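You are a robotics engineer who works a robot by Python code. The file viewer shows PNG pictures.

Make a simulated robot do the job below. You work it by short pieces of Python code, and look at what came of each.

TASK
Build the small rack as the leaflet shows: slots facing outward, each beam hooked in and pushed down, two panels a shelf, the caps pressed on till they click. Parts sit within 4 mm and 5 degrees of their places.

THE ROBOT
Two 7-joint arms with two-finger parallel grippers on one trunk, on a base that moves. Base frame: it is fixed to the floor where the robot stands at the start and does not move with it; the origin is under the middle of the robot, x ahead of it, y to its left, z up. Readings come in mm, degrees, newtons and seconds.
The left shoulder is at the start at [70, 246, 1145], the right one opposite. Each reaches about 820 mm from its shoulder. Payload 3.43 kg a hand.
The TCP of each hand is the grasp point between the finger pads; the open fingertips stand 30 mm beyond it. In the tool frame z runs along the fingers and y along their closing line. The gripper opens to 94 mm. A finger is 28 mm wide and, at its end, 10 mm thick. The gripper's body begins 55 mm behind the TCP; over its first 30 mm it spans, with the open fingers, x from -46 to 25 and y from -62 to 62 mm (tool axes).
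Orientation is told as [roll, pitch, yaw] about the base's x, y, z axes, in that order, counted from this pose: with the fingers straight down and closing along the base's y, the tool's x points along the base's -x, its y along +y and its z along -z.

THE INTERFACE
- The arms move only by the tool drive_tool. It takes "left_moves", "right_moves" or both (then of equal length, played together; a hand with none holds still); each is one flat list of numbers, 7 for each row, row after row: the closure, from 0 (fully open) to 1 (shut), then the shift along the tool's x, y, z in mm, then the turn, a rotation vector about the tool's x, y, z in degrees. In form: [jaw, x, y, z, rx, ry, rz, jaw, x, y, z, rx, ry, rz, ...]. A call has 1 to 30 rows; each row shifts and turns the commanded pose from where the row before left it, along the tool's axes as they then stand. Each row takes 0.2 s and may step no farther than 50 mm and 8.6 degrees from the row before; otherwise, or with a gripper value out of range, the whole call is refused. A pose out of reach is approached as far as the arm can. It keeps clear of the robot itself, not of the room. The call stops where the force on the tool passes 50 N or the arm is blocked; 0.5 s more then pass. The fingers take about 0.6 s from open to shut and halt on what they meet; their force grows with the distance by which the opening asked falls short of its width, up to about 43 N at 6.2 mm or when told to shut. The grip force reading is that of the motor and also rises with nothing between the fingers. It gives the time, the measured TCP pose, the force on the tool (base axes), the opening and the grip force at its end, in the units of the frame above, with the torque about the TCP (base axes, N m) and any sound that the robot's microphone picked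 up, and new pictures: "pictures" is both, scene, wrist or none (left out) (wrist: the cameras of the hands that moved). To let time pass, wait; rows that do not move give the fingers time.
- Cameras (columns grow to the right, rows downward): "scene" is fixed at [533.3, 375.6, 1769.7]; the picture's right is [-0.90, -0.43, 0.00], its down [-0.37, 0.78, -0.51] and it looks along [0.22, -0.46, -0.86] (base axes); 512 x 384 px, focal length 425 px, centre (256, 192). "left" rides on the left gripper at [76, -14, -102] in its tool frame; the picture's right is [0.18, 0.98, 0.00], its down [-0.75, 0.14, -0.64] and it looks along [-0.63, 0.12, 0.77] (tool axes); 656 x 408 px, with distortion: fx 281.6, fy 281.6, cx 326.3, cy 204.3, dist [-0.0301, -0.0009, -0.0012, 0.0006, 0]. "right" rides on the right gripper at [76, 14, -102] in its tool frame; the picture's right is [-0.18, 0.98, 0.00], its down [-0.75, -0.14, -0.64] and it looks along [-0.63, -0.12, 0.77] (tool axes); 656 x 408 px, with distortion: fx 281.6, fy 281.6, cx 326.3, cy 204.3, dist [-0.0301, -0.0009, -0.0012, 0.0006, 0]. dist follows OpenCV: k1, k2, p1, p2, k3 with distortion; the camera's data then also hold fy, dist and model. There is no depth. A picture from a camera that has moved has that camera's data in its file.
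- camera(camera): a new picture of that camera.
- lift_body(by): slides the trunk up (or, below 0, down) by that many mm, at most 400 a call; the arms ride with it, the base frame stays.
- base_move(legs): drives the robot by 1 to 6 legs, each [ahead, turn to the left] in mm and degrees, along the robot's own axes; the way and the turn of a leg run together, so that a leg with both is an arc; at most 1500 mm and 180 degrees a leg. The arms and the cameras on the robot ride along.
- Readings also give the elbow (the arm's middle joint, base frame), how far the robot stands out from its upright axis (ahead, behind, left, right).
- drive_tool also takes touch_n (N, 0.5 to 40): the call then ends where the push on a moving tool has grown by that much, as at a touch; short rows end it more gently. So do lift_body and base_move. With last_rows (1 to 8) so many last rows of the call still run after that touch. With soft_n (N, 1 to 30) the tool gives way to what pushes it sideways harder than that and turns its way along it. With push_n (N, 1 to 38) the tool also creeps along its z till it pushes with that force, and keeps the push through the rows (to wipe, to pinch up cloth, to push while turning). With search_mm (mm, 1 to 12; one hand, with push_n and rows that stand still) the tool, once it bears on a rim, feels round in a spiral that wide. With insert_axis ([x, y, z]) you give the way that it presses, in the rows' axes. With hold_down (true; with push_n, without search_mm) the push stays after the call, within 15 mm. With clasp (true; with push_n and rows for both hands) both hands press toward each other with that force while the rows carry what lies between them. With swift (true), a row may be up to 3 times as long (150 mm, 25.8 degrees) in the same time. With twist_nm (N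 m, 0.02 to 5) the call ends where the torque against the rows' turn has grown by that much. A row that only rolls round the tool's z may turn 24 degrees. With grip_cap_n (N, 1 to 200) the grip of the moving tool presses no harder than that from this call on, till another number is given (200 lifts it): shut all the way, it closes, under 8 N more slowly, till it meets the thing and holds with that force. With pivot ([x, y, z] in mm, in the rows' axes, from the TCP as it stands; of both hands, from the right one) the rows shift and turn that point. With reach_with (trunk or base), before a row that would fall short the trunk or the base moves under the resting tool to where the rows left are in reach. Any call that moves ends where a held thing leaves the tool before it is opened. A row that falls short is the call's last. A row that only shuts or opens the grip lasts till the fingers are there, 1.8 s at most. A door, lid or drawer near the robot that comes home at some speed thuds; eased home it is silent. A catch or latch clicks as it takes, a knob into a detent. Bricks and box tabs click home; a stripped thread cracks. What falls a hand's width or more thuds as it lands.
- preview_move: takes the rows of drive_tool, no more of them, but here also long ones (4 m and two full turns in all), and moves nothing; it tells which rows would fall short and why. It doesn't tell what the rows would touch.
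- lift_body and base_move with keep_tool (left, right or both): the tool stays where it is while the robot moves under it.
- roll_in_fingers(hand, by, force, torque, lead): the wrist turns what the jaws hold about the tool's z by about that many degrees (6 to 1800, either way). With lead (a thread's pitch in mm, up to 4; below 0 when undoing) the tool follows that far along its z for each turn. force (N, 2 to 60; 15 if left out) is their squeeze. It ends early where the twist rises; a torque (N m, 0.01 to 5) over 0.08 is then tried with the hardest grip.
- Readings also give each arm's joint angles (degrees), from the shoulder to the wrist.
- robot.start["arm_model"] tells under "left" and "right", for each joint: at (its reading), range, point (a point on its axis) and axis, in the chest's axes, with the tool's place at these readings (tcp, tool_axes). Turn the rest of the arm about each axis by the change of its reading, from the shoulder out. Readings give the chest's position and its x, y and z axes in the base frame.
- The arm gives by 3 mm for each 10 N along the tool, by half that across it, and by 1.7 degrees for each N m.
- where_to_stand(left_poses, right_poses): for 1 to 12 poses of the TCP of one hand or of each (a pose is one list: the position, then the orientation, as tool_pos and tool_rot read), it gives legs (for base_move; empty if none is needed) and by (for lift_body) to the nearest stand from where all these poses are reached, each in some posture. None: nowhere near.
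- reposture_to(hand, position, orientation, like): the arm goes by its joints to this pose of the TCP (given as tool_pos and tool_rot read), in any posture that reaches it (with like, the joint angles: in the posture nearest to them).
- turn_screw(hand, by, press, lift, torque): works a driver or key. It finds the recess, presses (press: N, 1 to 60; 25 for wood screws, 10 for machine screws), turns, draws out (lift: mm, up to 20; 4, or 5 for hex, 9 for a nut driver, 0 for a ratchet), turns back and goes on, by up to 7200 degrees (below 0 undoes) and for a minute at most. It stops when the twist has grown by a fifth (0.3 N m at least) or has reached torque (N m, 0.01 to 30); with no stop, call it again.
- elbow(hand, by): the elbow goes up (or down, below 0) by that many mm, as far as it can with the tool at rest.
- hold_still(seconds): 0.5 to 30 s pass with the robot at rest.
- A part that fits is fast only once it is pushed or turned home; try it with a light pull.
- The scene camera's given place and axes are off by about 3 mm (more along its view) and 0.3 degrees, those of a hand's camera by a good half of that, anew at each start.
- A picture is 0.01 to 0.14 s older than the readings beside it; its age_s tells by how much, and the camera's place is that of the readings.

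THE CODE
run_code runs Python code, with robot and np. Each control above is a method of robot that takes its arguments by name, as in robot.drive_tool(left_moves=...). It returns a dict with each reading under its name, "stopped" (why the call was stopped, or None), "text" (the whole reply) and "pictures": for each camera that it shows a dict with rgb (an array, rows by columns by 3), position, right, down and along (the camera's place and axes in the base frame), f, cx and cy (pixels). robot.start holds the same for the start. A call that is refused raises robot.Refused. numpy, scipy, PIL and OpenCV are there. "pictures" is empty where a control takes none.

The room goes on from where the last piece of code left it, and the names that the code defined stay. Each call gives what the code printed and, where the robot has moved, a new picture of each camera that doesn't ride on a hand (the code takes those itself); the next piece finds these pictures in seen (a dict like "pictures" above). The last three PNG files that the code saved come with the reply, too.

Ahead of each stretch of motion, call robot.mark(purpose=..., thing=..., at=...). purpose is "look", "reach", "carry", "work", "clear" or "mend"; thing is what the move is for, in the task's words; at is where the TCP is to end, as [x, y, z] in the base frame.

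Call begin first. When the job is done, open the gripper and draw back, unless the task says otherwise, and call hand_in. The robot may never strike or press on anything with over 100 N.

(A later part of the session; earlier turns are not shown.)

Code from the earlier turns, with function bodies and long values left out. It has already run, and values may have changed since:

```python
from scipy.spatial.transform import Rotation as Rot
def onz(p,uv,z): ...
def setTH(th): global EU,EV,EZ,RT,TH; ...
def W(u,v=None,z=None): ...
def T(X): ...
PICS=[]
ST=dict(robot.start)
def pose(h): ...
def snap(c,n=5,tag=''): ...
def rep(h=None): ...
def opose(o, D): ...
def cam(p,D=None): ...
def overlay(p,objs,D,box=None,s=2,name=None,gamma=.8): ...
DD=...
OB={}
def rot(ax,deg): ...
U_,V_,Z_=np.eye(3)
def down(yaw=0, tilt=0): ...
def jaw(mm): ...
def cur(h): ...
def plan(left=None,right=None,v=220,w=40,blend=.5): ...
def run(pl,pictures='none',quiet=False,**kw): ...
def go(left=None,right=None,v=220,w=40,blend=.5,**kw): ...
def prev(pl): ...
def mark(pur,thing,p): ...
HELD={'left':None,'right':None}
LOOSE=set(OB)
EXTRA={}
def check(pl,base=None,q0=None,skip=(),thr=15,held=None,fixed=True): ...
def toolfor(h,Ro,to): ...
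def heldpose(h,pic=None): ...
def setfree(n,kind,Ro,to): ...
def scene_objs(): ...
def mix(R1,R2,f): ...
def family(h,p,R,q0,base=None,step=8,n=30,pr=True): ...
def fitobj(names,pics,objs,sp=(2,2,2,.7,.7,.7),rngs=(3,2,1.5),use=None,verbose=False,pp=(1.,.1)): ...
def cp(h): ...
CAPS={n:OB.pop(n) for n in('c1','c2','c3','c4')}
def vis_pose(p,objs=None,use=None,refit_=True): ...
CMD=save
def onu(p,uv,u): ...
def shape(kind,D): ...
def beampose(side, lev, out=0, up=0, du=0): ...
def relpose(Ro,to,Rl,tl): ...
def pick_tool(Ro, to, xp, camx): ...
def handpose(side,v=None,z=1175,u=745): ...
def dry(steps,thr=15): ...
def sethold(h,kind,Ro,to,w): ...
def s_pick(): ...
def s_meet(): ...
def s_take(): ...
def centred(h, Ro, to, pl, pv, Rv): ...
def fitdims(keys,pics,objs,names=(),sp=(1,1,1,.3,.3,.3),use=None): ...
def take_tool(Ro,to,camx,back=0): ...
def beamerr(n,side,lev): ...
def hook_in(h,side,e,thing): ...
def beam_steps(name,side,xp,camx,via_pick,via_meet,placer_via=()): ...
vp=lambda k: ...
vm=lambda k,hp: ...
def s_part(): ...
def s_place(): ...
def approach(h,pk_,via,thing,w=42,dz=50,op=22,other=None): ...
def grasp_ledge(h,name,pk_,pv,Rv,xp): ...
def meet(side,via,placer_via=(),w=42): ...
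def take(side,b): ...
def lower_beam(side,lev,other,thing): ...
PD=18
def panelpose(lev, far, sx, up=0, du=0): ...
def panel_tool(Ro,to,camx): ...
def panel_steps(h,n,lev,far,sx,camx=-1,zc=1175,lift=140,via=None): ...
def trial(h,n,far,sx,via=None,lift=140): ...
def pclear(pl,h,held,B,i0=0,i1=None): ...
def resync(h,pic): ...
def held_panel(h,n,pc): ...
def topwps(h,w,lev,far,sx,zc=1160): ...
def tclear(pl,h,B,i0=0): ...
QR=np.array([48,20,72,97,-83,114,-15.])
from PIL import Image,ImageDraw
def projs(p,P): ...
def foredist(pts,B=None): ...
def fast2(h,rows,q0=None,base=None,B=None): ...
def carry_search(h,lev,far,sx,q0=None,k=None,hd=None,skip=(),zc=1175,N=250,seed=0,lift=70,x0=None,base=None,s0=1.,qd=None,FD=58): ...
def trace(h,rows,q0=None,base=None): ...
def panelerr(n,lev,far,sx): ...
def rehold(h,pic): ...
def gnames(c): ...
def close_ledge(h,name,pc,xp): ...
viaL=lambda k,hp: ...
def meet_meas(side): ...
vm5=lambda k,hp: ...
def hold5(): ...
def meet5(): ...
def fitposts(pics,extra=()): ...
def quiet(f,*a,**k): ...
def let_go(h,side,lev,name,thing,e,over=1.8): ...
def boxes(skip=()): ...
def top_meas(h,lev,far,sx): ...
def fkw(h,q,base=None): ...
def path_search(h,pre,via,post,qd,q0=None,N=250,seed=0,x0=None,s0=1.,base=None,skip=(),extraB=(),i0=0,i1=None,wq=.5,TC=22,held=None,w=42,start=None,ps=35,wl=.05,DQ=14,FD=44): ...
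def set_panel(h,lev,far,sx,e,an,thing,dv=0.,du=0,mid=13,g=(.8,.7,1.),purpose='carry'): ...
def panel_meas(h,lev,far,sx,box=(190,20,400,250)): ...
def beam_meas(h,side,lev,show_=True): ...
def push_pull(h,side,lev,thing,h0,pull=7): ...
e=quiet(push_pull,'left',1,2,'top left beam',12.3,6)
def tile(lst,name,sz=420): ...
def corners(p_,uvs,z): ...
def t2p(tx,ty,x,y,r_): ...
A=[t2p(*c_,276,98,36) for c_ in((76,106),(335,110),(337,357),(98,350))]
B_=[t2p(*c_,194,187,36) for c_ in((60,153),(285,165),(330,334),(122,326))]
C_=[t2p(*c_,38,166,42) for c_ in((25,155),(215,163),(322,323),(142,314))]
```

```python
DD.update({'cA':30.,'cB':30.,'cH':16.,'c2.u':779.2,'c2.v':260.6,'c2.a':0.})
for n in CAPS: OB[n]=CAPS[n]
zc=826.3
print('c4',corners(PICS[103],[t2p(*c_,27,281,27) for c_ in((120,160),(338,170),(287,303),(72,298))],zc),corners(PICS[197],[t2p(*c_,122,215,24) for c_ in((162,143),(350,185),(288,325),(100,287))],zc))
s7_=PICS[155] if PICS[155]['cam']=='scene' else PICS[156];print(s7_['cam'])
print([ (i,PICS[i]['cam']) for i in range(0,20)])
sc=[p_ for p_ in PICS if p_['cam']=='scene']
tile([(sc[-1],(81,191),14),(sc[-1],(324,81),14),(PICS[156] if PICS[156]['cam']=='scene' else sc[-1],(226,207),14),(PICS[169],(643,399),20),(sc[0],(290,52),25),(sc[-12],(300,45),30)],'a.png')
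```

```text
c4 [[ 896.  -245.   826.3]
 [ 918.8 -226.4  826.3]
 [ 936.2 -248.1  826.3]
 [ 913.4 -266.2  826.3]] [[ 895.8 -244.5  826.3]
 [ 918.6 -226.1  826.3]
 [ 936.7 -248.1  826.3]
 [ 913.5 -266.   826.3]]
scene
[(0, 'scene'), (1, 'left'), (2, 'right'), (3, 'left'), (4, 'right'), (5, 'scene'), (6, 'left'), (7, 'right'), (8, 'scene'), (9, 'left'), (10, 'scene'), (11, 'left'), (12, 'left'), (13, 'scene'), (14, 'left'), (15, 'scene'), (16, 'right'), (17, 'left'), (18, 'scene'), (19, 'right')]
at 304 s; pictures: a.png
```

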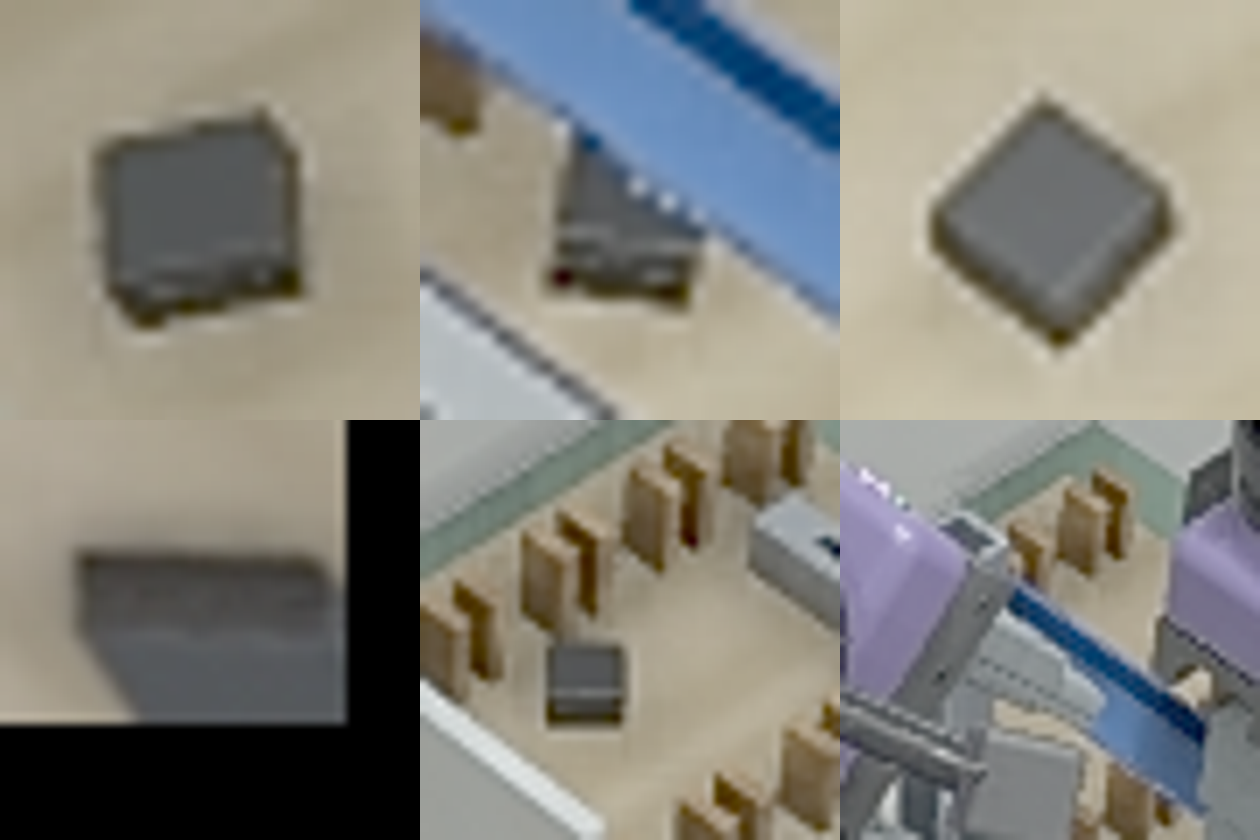

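```python
c1c=corners(sc[-1],[t2p(*c_,81,191,14) for c_ in((95,148),(268,112),(275,258),(108,292))],zc);print(c1c)
c3c=corners(sc[0],[t2p(*c_,290,52,25) for c_ in((128,224),(204,222),(206,272),(126,273))],zc);print(c3c)
def fromc(n,c):
    d=c[1]-c[0]+c[2]-c[3];DD[n+'.u'],DD[n+'.v']=c.mean(0)[:2];DD[n+'.a']=(np.degrees(np.arctan2(d[1],d[0]))+45)%90-45;print(n,c.mean(0),DD[n+'.a'])
fromc('c1',c1c);fromc('c3',c3c);DD.update({'c4.u':916.1,'c4.v':-246.3,'c4.a':39.})
for n,ps_ in(('c2',[PICS[i] for i in(73,76,95,154,126)]+[sc[-1]]),('c4',[PICS[i] for i in(103,165,197,176,127)]+[PICS[156]]),('c1',[sc[-1],PICS[156]]),('c3',[sc[0]])):
    fitobj([n],ps_,[OB[n]],sp=(2,2,1,1,1,4),pp=(.3,.03),rngs=(2,1.5))
ims=[]
for p_,n,box in((PICS[95],'c2',(160,155,230,225)),(PICS[197],'c4',(97,190,147,240)),(sc[-1],'c1',(67,177,95,205)),(sc[0],'c3',(267,45,295,73))):
    overlay(p_,[OB[n]],DD,box,int(560/(box[2]-box[0])),name='t.png',gamma=.5);ims.append(np.array(Image.open('t.png').convert('RGB').resize((560,560))))
Image.fromarray(np.vstack([np.hstack(ims[:2]),np.hstack(ims[2:])])).save('a.png')
```

```text
[[1089.1  517.4  826.3]
 [1075.5  491.4  826.3]
 [1048.9  505.7  826.3]
 [1062.1  530.4  826.3]]
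[[1089.7 -225.9  826.3]
 [1071.1 -248.2  826.3]
 [1051.2 -229.8  826.3]
 [1071.  -207.   826.3]]
c1 [1068.9  511.2  826.3] -27.839510038374144
c3 [1070.8 -227.7  826.3] -40.41421292978805
c2.u 779.17(0.18), c2.v 260.37(0.18), c2.a 8.06(0.42)
73 left [-0.02, -0.18, 0.03, -0.01, 0.0, -0.0]
76 left [0.59, 0.3, 0.08, 0.01, -0.02, 0.01]
95 left [-0.31, -0.25, 0.08, -0.01, 0.01, -0.01]
154 left [-0.02, -0.0, 0.15, -0.01, -0.0, -0.0]
126 left [-0.23, 0.14, -0.04, 0.01, 0.01, 0.01]
c4.u 915.37(0.27), c4.v -245.15(0.25), c4.a 37.65(0.87)
103 right [0.31, -0.12, 0.17, -0.02, -0.03, 0.01]
165 right [-0.03, -0.18, 0.09, -0.02, -0.0, -0.01]
197 right [-0.17, -0.08, -0.03, -0.01, 0.02, -0.01]
176 right [0.06, 0.07, -0.03, 0.01, -0.0, 0.0]
127 right [-0.17, 0.26, -0.14, 0.02, 0.02, 0.0]
c1.u 1069.86(0.74), c1.v 510.95(0.73), c1.a -27.77(3.80)
c3.u 1070.32(1.62), c3.v -227.36(1.73), c3.a -40.41(4.00)
at 304 s; pictures: t.png, a.png
```

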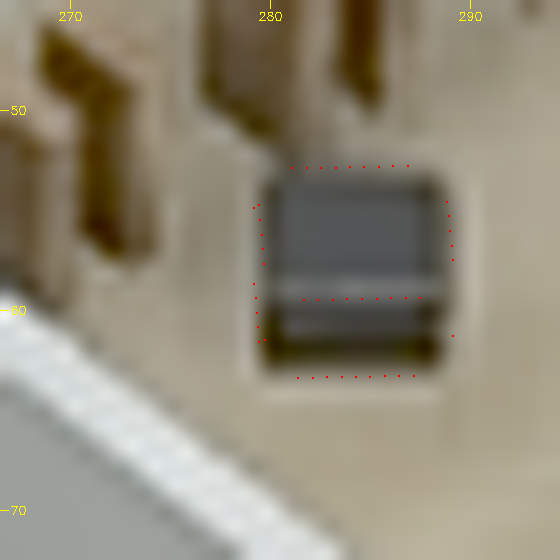

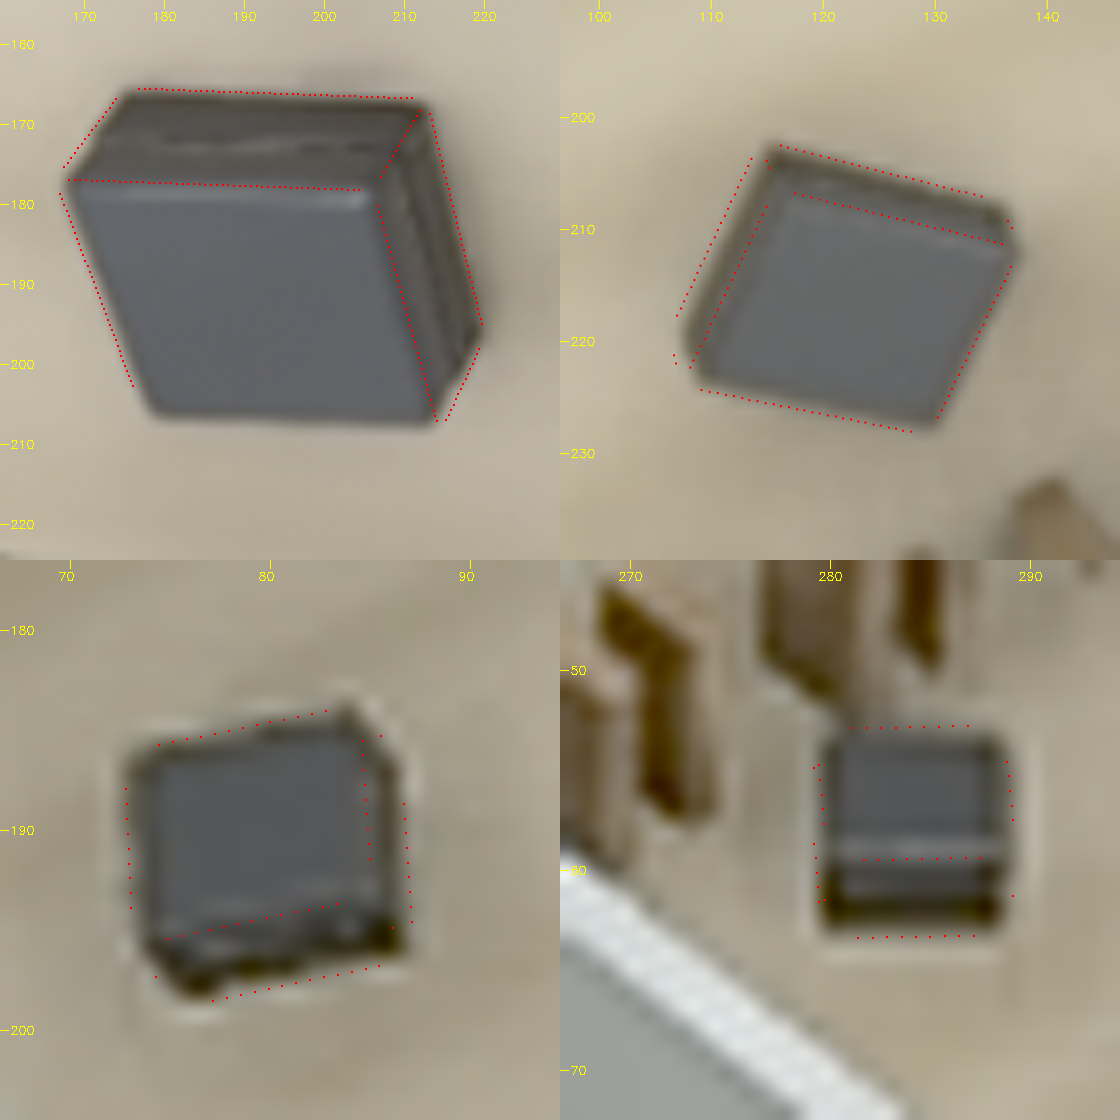

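```python
DD['cA']=DD['cB']=29.4
def tilted(n,deg):
    Ro,to=opose(OB[n],DD);ed=to-Ro[:,1]*5*np.sign(Ro[:,1]@EV);Rr=Rot.from_rotvec(Ro[:,0]*np.sign(Ro[:,0]@EU)*np.radians(deg)).as_matrix();return Rr@Ro,ed+Rr@(to-ed)
k3=panel_tool(*tilted('n3',6),-1);print(k3['p'],T(k3['R'][:,2]),DD['n3.a'],DD['n3.v'])
Ro,to=tilted('n3',6);hd3=dict(kind='panel',R=k3['R'].T@Ro,t=k3['R'].T@(to-W(*k3['p'])),w=10)
kf=panel_tool(*panelpose(2,1,-1),-1);print(kf['p'])
for q,e_,pts in family('right',W(*kf['p']),kf['R'],QR,step=12,pr=False)[::2]: print('  ',np.round(q).astype(int),'elbow',pts[3].round(),'axis to post',round(foredist(pts)))
pl0=cp('left');z3=T(k3['R'][:,2])
wLp=[dict(p=pl0+[0,0,60],v=150),dict(p=np.array([765,300,1180.]))]
wRp=[dict(p=np.array([772,-160,1120.]),R=rot(U_,14)@down(0)),dict(k3,p=k3['p']-z3*120),dict(k3,p=k3['p']-z3*65,j=jaw(48))]
dry([dict(left=wLp,right=wRp,name='hover'),dict(right=[k3],name='down')],thr=25)
```

```text
[ 773.8 -115.2  916. ] [-0.   0.1 -1. ] 0.21322735964124234 -104.19807834270628
[ 772.6   32.3 1089.8]
   [129 -22  24 105   7  90  47] elbow [ 474.  -73. 1390.] axis to post 60
   [123 -11  31 105  -5  97  34] elbow [ 503. -125. 1376.] axis to post 50
   [115   0  39 105 -16 102  21] elbow [ 524. -175. 1348.] axis to post 38
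   [106  10  48 105 -27 105   8] elbow [ 536. -221. 1306.] axis to post 27
   [ 95  18  60 105 -38 106  -4] elbow [ 537. -257. 1254.] axis to post 23
   [ 82  23  73 105 -47 103 -15] elbow [ 526. -281. 1197.] axis to post 24
   [ 68  25  87 105 -54  98 -23] elbow [ 506. -291. 1139.] axis to post 28
   [ 53  24 102 105 -59  90 -31] elbow [ 477. -287. 1084.] axis to post 34
   [ 39  20 116 105 -64  81 -37] elbow [ 440. -267. 1034.] axis to post 41
   [ 26  12 129 105 -67  70 -44] elbow [ 396. -231.  995.] axis to post 50
   [ 15   1 141 105 -69  57 -50] elbow [ 350. -179.  971.] axis to post 59
hover rows 10 ik err 0.0 joint margin {'left': [45, 6, 9], 'right': [39, 1, 2]} end q {'left': [111, 40, 78, 76, -35, -119, 75], 'right': [117, 17, 30, 76, -20, -60, 41]}
  near: left tip-L2b 6.6@0; left finger-L2b 9.2@0; right tip-n3 19.7@9; right finger-R1b 22.6@9
down rows 4 ik err 0.0 joint margin {'right': [37, 2, 3]} end q {'right': [108, 14, 29, 71, -23, -54, 39]}
  near: right tip-n3 6.3@1; right finger-n3 6.6@3; right finger-R0 15.4@3; right body-R1b 17.4@3; right tip-R0 19.7@3; right finger-S0f 20.9@3; right finger-S0n 21.0@3; right finger-R1b 22.5@3; right body-S1f 22.7@2; right wrist-R2b 23.2@3; right body-S1n 23.4@3
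at 304 s; pictures: none, as the robot has not moved
```

```python
pl=plan(left=wLp,right=wRp);r=prev(pl);assert 'every row' in r['text']
mark('reach','far panel of the top shelf',k3['p']);run(pl,quiet=True);rep()
a=snap('left');b=snap('right');s=snap('scene',8)
objs=scene_objs();fitobj([],[a,b],objs,pp=(1.2,.1),rngs=(4,2.5,1.5))
quiet(fitposts,[a,b,s]);fitobj(['n3'],[b,s],objs,sp=(1,1,.5,.3,.3,.4),pp=(.7,.07),rngs=(2.5,1.5))
overlay(b,objs,DD,name='b.png');overlay(s,objs,DD,(190,20,400,250),5,name='c.png',gamma=.7)
```

```text
10 rows: every row is in reach
>> ["left joints allow a turn about the tool's z of: [280.0, -160.0]", "right joints allow a turn about the tool's z of: [170.0, -240.0]"]
left uvz [ 765.6  301.8 1180.8] z [0.002, -0.005, -1.0] x [-1.0, -0.002, -0.002] F [-0.3 -0.  -0.1] M [-0.0, 0.03, 0.01] open 40.0 0.0 q [110.8, 40.7, 79.2, 75.9, -35.0, -119.0, 74.8]
right uvz [ 772.  -121.3  979.8] z [-0.006, 0.105, -0.995] x [-1.0, -0.003, 0.005] F [ 0.1 -0.5 -0.2] M [-0.04, -0.02, 0.0] open 48.1 0.1 q [116.3, 16.3, 30.0, 75.4, -20.0, -60.5, 41.1]
t 306.5 base [180.7  49.3] 0.3 chest z 1245.5 stopped None
208 left [0.43, -0.6, -1.57, -0.08, 0.04, 0.04]
209 right [-0.15, -0.09, 2.13, -0.11, 0.13, -0.0]
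PFL foot offset [0.67, -0.6, -0.49] tilt [-0.26, 0.03, -0.23]
PNL foot offset [-0.11, -0.08, -0.06] tilt [-0.18, 0.08, 0.13]
PFR foot offset [0.15, 0.59, -0.12] tilt [0.18, -0.2, 0.03]
PNR foot offset [0.26, 0.35, -0.35] tilt [-0.06, -0.28, 0.02]
L0 near hook [0.66, 1.31, 1.24] far hook [0.66, 1.51, 0.46] rot [0.73, 0.16, 0.04]
L1b near hook [-0.26, 1.02, 1.05] far hook [-0.26, 1.58, 0.76] rot [0.4, 0.06, 0.12]
L2b near hook [0.85, 1.19, 0.14] far hook [0.85, 2.02, 1.41] rot [-0.1, -0.26, 0.17]
R0 near hook [0.72, -0.09, -1.14] far hook [0.7, -1.52, 1.94] rot [-1.11, -0.63, -0.3]
R1b near hook [0.18, -0.3, -0.07] far hook [0.18, -0.72, -0.1] rot [-0.89, 0.01, -0.09]
R2b near hook [0.39, -1.84, 0.41] far hook [0.39, -1.29, 1.37] rot [-0.15, -0.2, 0.11]
n3.u 749.79(1.00), n3.v -103.84(0.16), n3.a 0.20(0.15)
209 right [0.55, -0.49, 0.72, -0.04, 0.01, -0.01]
at 306 s; pictures: scene, b.png, c.png
```

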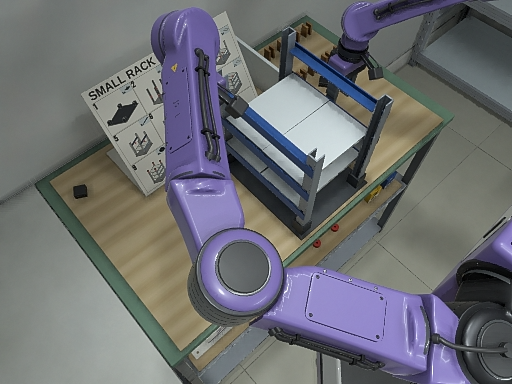

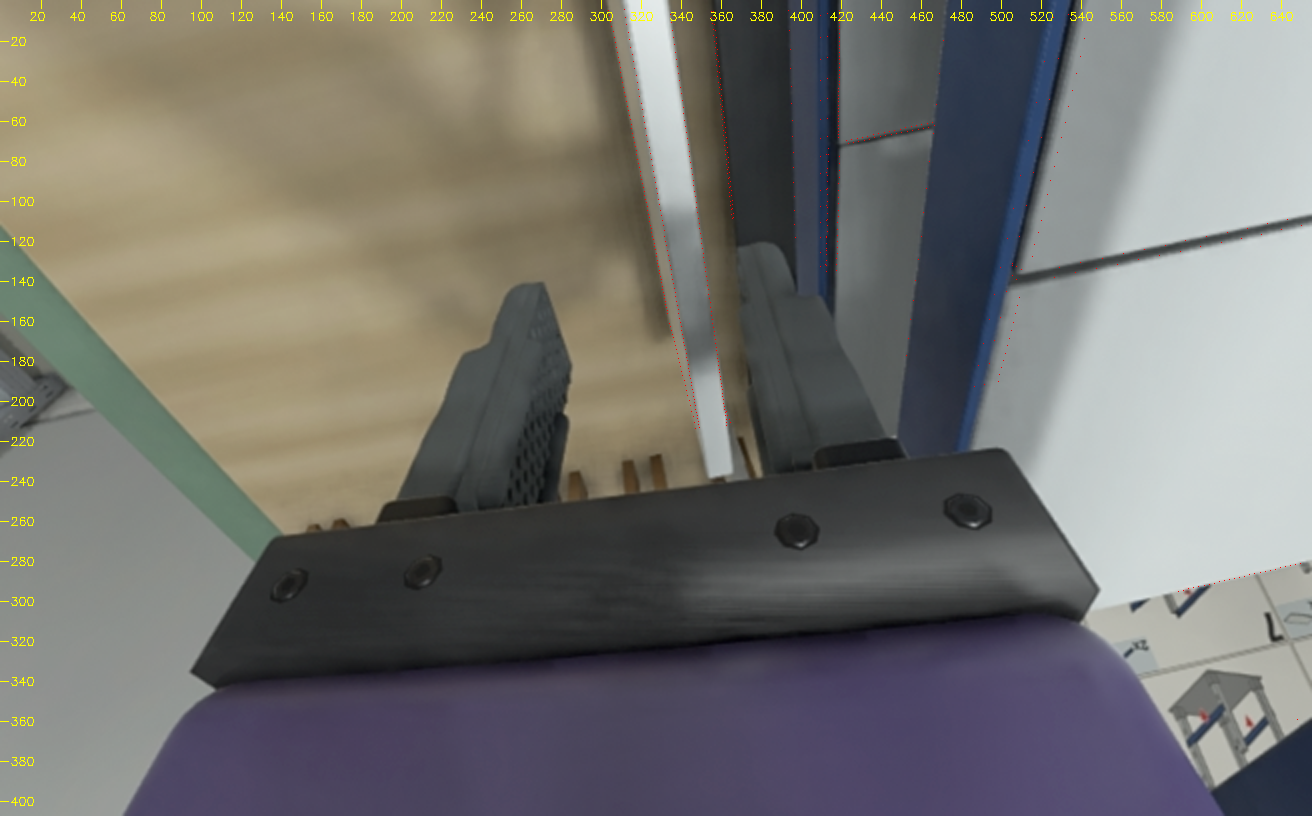

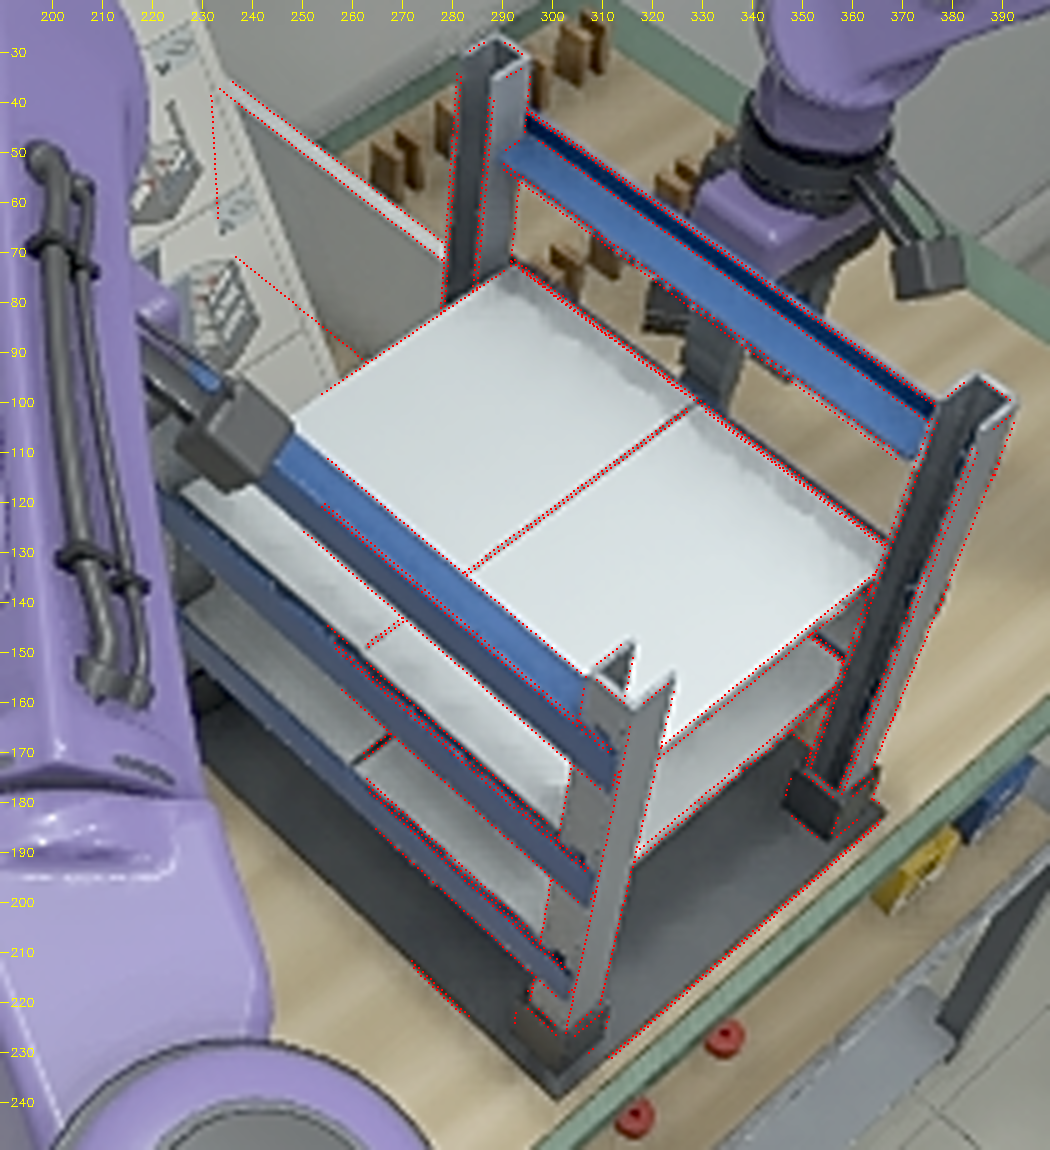

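```python
k3=panel_tool(*tilted('n3',6),-1);resync('right',b);print(cp('right')-k3['p'])
mark('reach','far panel of the top shelf',k3['p'])
go(right=[dict(k3,v=90)],blend=.3,quiet=True);rep('right')
b=snap('right');fitobj([],[b],scene_objs(),pp=(1.,.1),rngs=(4,2.5,1.5));pv,Rv=vis_pose(b,refit_=False);dd=T(pv)-k3['p'];print(np.round(dd,2));overlay(b,scene_objs(),DD,name='a.png')
assert abs(dd[1])<2.5
go(right=[dict(j=jaw(16),t=.8),dict(j=1,t=.2)],blend=.01)
Ro,to=tilted('n3',6);y=Rv[:,1]*np.sign(Rv[:,1]@Ro[:,1]);pl_=np.array([(Ro.T@(pv-to))[0],0,DD['nH']-PD]);CMD['right']=(pv,Rv);sethold('right','panel',Ro,centred('right',Ro,to,pl_,pv,Rv),10);LOOSE.discard('n3');print(HELD['right']['t'])
b2=snap('right');setfree('H','panel',*heldpose('right',b2));overlay(b2,scene_objs()+[OB['H']],DD,name='b.png')
```

```text
[-0.2 -5.7 63.6]
>> ["right joints allow a turn about the tool's z of: [170.0, -230.0]"]
right uvz [ 774.5 -115.4  916.8] z [-0.006, 0.106, -0.994] x [-1.0, -0.003, 0.005] F [-0.   0.1  0.6] M [-0.01, -0.0, 0.02] open 48.1 0.0 q [107.3, 14.1, 30.1, 70.3, -23.2, -55.0, 39.2]
t 308.0 base [180.7  49.3] 0.3 chest z 1247.2 stopped None
211 right [0.09, 1.04, -0.12, 0.04, -0.04, -0.01]
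[-0.3  0.1 -0.5]
>> ["right joints allow a turn about the tool's z of: [170.0, -230.0]"]
right err [ 0.2 -0.7  1. ] [-0.0, 0.3, 0.0]
right uvz [ 774.  -115.5  917. ] z [-0.006, 0.105, -0.995] x [-1.0, -0.003, 0.005] F [-0.6 -0.7  0.2] M [-0.01, -0.01, -0.01] open 14.0 41.4 q [107.3, 14.1, 30.0, 70.4, -23.2, -54.9, 39.2]
t 310.7 base [180.7  49.3] 0.3 chest z 1247.1 stopped None
[ 23.2  -0.1 105.4]
at 311 s; pictures: scene, a.png, b.png
```

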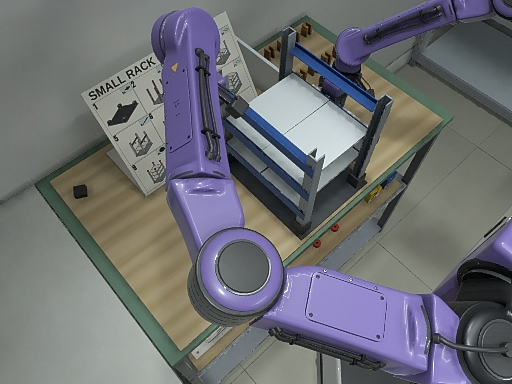

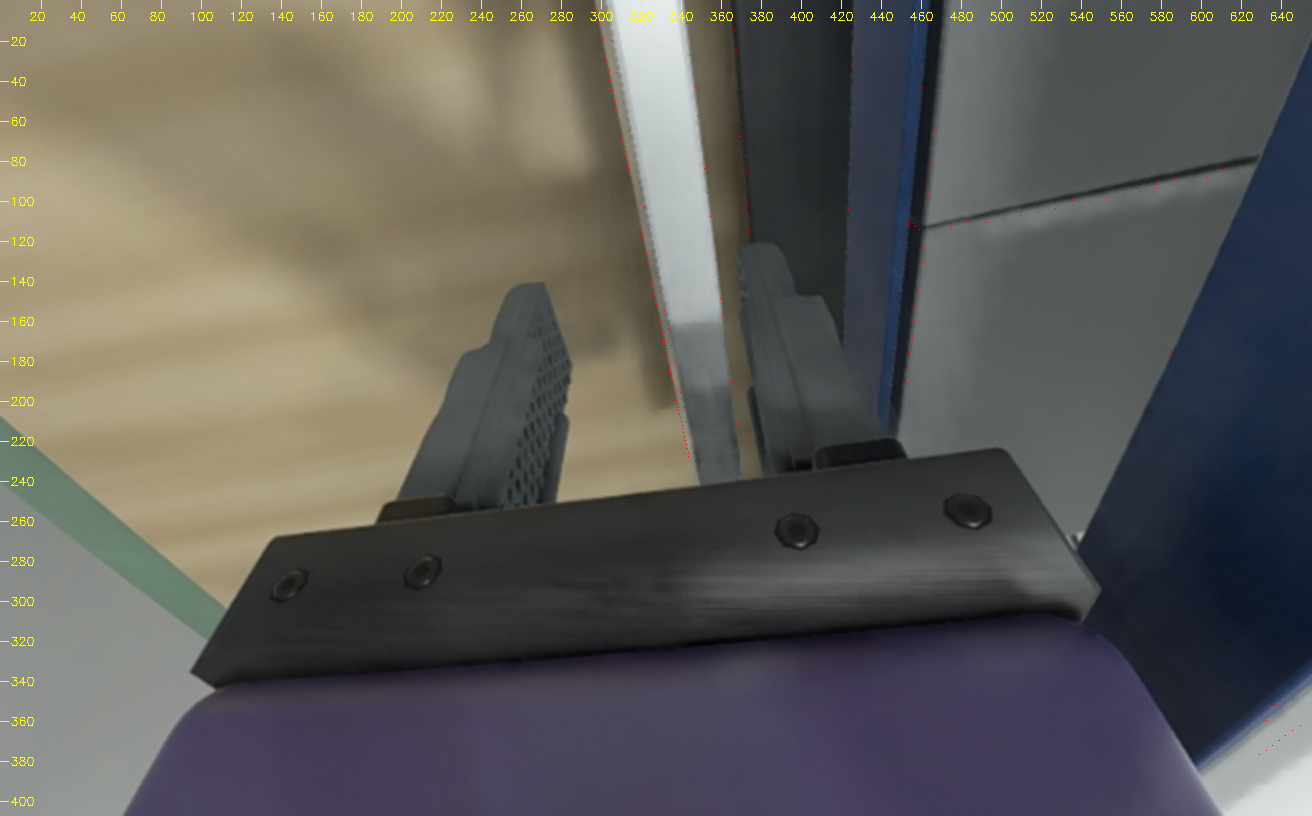

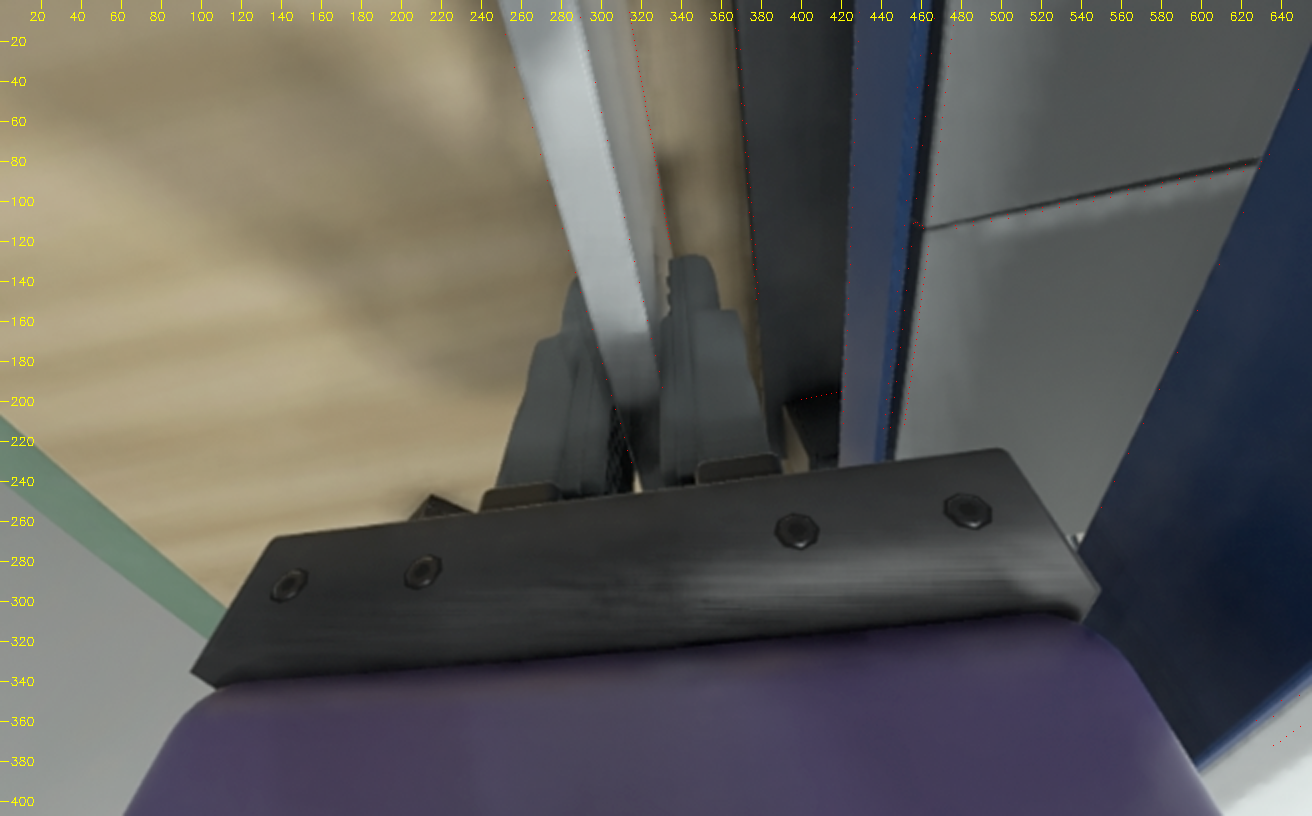

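```python
p0r=cp('right');Rr=cur('right')[1];zr=T(Rr[:,2])
aR=toolfor('right',*panelpose(2,1,-1,up=112,du=-14));cR=toolfor('right',*panelpose(2,1,-1));print(aR['p'],cR['p'])
post=[aR,dict(aR,p=aR['p']-[0,0,60]),cR];pre=[dict(p=p0r-zr*70+[0,-4,0])]
Rm=rot(Z_,25)@rot(V_,22)@aR['R']
viaH=[dict(p=np.array([780,-200,1150.]),R=mix(Rr,Rm,.3)),dict(p=np.array([775,-90,1235.]),R=Rm)]
wH,xH=path_search('right',pre,viaH,post,np.array([125,-14,28,105,-1,95,38.]),N=400,held=HELD['right'],i0=4,i1=-5,s0=.7,TC=22,wq=.3,FD=52,ps=25,DQ=16)
rows=plan(right=wH,w=42)['right'];trace('right',rows)
```

```text
[ 759.1   32.7 1201.8] [ 773.1   32.7 1089.8]
right end q [124 -14  29 104  -2  95  38] elbow [ 497. -111. 1381.] clear 46 26 fore 52 margin 9 dq 17 err 0.0 rows 24 L 640 J 82.3
time 22 [[774.0, -126.0, 985.0], [775.0, -214.0, 1201.0], [778.0, -80.0, 1247.0], [759.0, 33.0, 1202.0], [759.0, 33.0, 1142.0], [773.0, 33.0, 1090.0]] [[0.21, 0.47, -0.86], [0.44, 0.75, -0.49]]
0 [ 774. -116.  925.] [109  14  30  72 -23 -55  40] [ 531. -253. 1313.] 134
2 [ 774. -130.  988.] [117  19  30  77 -20 -60  41] [ 512. -275. 1352.] 156
4 [ 774. -160. 1068.] [127  29  31  82 -15 -63  44] [ 476. -321. 1386.] 231
6 [ 775. -193. 1147.] [137  38  30  84  -9 -68  48] [ 436. -360. 1403.] 312
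8 [ 776. -186. 1207.] [142  43  32  87  -5 -64  51] [ 408. -383. 1407.] 345
10 [ 777. -118. 1234.] [141  47  38  95  -5 -45  47] [ 405. -393. 1398.] 306
12 [ 776.  -67. 1241.] [142  46  39 106 -11 -17  44] [ 404. -391. 1401.] 250
14 [ 771.  -38. 1231.] [148  35  31 117 -14  17  43] [ 406. -350. 1441.] 188
16 [ 766.  -10. 1219.] [148  19  31 121  -8  49  39] [ 423. -277. 1469.] 132
18 [ 762.   17. 1208.] [144   3  35 118   2  75  35] [ 442. -193. 1468.] 100
20 [ 761.   32. 1162.] [136  -9  34 112   4  91  35] [ 466. -134. 1435.] 78
22 [ 771.   33. 1099.] [126 -14  30 106  -1  95  37] [ 493. -113. 1389.] 55
23 [ 773.   33. 1090.] [124 -14  29 104  -2  95  38] [ 497. -111. 1381.] 52
at 311 s; pictures: none, as the robot has not moved
```

```python
pl=plan(right=wH[:-2],w=36,v=200);check(pl,thr=30);r=prev(pl);assert 'every row' in r['text']
mark('carry','far panel of the top shelf',cR['p']);run(pl,quiet=True);rep('right')
def top_meas(h,lev,far,sx):
    o='right' if h=='left' else 'left';a=snap(h);s=snap('scene',8);b=snap(o)
    fitobj([],[a,b],scene_objs(),pp=(.7,.07));pv,Rv=vis_pose(a,refit_=False)
    setfree('H','panel',Rv@HELD[h]['R'],pv+Rv@HELD[h]['t']);objs=scene_objs()+[OB['H']];panelerr('H',lev,far,sx)
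    for i in range(2): fitobj(['H'],[a,s],objs,sp=(3,2,1,.4,.4,1.5),pp=(.7,.07),rngs=(4,2.5,1.5) if i==0 else(2,1.5));panelerr('H',lev,far,sx)
    rehold(h,a);overlay(s,objs,DD,(150,0,450,260),4,name='a.png');return a,s,b
pics=quiet(top_meas,'right',2,1,-1)
trace('right',plan(right=[dict(aR,p=aR['p']-[0,0,60]),cR])['right'])
```

```text
rows 24 ik err 0.0 joint margin {'right': [17, 2, 23]} end q {'right': [142, -6, 37, 114, 8, 87, 32]}
  near: right held-table 8.2@0; right body-R1b 17.8@0; right body-S1f 22.9@0; right body-S1n 23.5@0; right wrist-R2b 25.1@0; right fore-R2b 29.1@0; right body-R2b 29.5@1
24 rows: every row is in reach
>> ["right joints allow a turn about the tool's z of: [240.0, -30.0]"]
right uvz [ 759.4   32.2 1202.3] z [1.0, 0.005, 0.003] x [-0.005, 1.0, 0.002] F [ 0.3 -0.2 -0.9] M [-0.07, 0.1, -0.02] open 14.0 41.4 q [141.9, -4.9, 37.3, 114.0, 7.2, 86.8, 32.1]
t 316.0 base [180.7  49.3] 0.3 chest z 1245.5 stopped None
H centre [-12.37, 0.16, 112.94] rot [-0.01, -0.02, 0.11]
H centre [-11.11, 0.39, 112.61] rot [-0.2, 0.0, 0.18]
H centre [-11.01, 0.35, 112.52] rot [-0.24, -0.01, 0.18]
right held [23.47, -0.57, 106.83]
0 [ 761.   33. 1196.] [141  -6  37 114   7  87  33] [ 452. -149. 1453.] 99
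2 [ 762.   33. 1146.] [134 -10  34 111   2  92  35] [ 473. -128. 1424.] 73
4 [ 771.   33. 1097.] [126 -13  30 106  -1  95  37] [ 494. -113. 1387.] 54
5 [ 773.   33. 1090.] [124 -14  29 105  -2  95  37] [ 497. -112. 1381.] 52
at 316 s; pictures: scene, a.png
```

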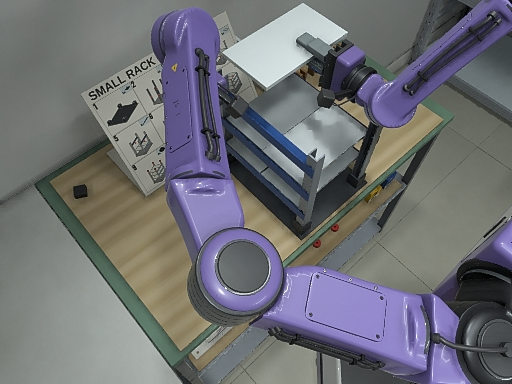

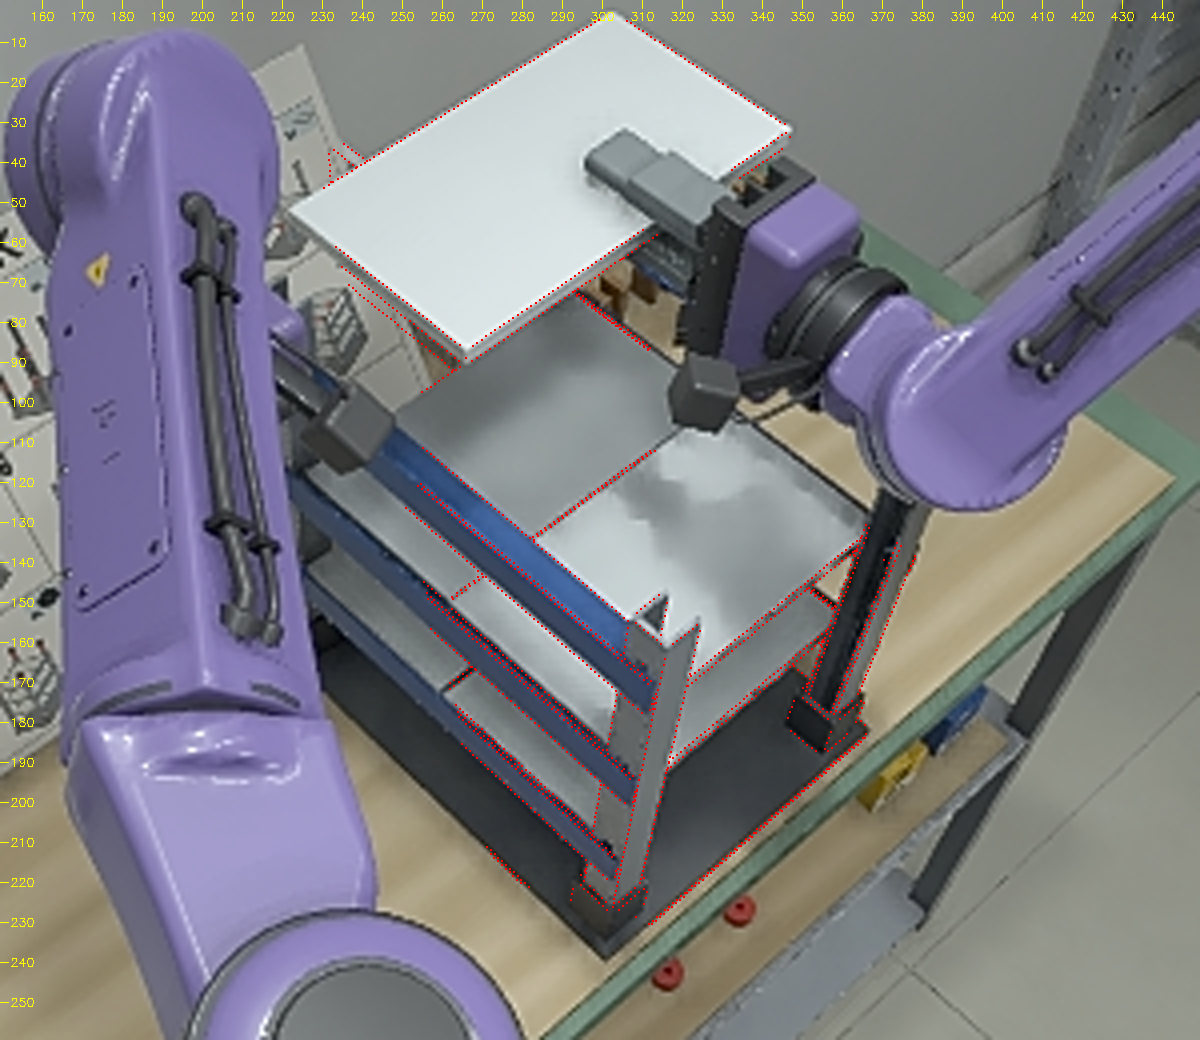

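```python
wd=[toolfor('right',*panelpose(2,1,-1,up=u_,du=d_)) for u_,d_ in((55,-12),(17,-6))];wd[1]['v']=100
pl=plan(right=wd,v=160);check(pl,thr=20);run(pl,quiet=True);rep('right');e,an,pics=quiet(panel_meas,'right',2,1,-1)
```

```text
rows 7 ik err 0.0 joint margin {'right': [10, 2, 5]} end q {'right': [128, -13, 31, 108, -1, 95, 37]}
  near: right held-R2b 7.9@6; right held-PFR 8.1@6; right held-L2b 8.2@6; right held-PFL 9.8@6; right fore-PNR 10.1@6; right wrist-PNR 13.9@6; right cam-PNL 14.1@4
>> ["right joints allow a turn about the tool's z of: [230.0, -20.0]"]
right uvz [ 763.6   32.2 1106.3] z [1.0, 0.005, 0.003] x [-0.005, 1.0, 0.002] F [ 0.4 -0.9 -1.7] M [-0.04, 0.07, 0.02] open 14.0 41.9 q [126.9, -11.2, 31.5, 108.0, -2.6, 96.3, 35.1]
t 317.9 base [180.7  49.3] 0.3 chest z 1245.0 stopped None
H centre [-6.74, -0.45, 17.31] rot [-0.21, -0.04, 0.26]
H centre [-6.46, 0.32, 17.54] rot [-0.19, -0.37, 0.16]
H centre [-6.49, 0.38, 17.59] rot [-0.16, -0.4, 0.17]
H centre [-6.5, 0.38, 17.6] rot [-0.16, -0.41, 0.17]
at 318 s; pictures: scene, a.png
```

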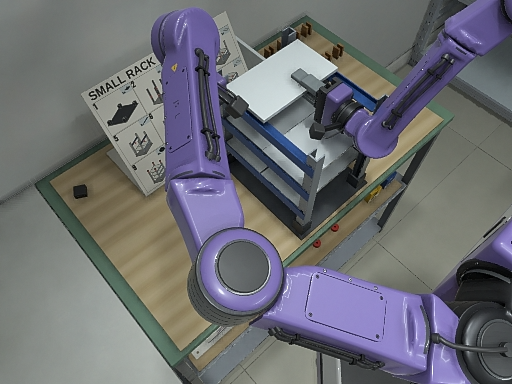

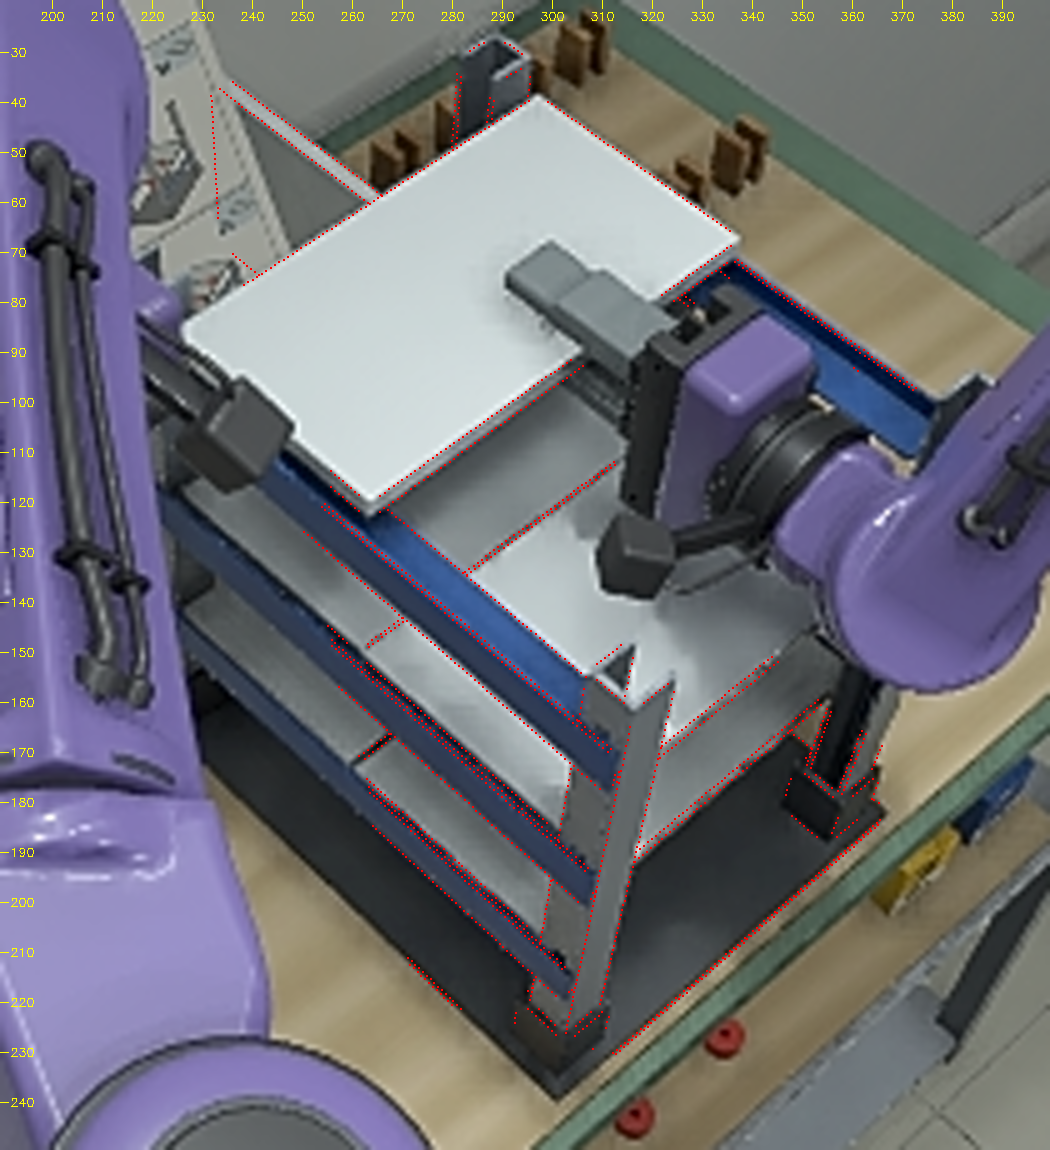

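```python
r=set_panel('right',2,1,-1,e+[0,-.3,0],an*[1,.6,1],'far panel of the top shelf',du=0);rep('right');e,an,pics=quiet(panel_meas,'right',2,1,-1)
```

```text
>> ["right joints allow a turn about the tool's z of: [220.0, -20.0]", "stopped in row 6 (right hand): the force on the tool changed by as much as was asked; the commanded pose now lies on the row's line, as far along as the tool got"]
travel [  6.1  -0.4 -17.9] wanted [  6.4   0.1 -17.5] F [ 0.1 -0.6 -1.5] stopped in row 6 (right hand): the force on the tool changed by as much as was asked; the commanded pose now lies on the row's line, as far along as the tool got
right uvz [ 769.7   31.8 1088.4] z [1.0, -0.002, 0.005] x [0.002, 1.0, 0.005] F [ 0.1 -0.6 -1.5] M [-0.0, 0.03, -0.02] open 14.0 41.4 q [123.6, -12.5, 29.9, 105.1, -3.4, 97.1, 35.9]
t 319.8 base [180.7  49.3] 0.3 chest z 1245.0 stopped stopped in row 6 (right hand): the force on the tool changed by as much as was asked; the commanded pose now lies on the row's line, as far along as the tool got
H centre [-0.18, -0.98, -0.26] rot [0.02, -0.17, -0.35]
H centre [0.12, -0.18, -0.03] rot [0.06, -0.49, -0.21]
H centre [0.1, -0.06, -0.01] rot [0.12, -0.53, -0.17]
H centre [0.1, -0.03, -0.0] rot [0.13, -0.54, -0.16]
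at 320 s; pictures: scene, a.png
```

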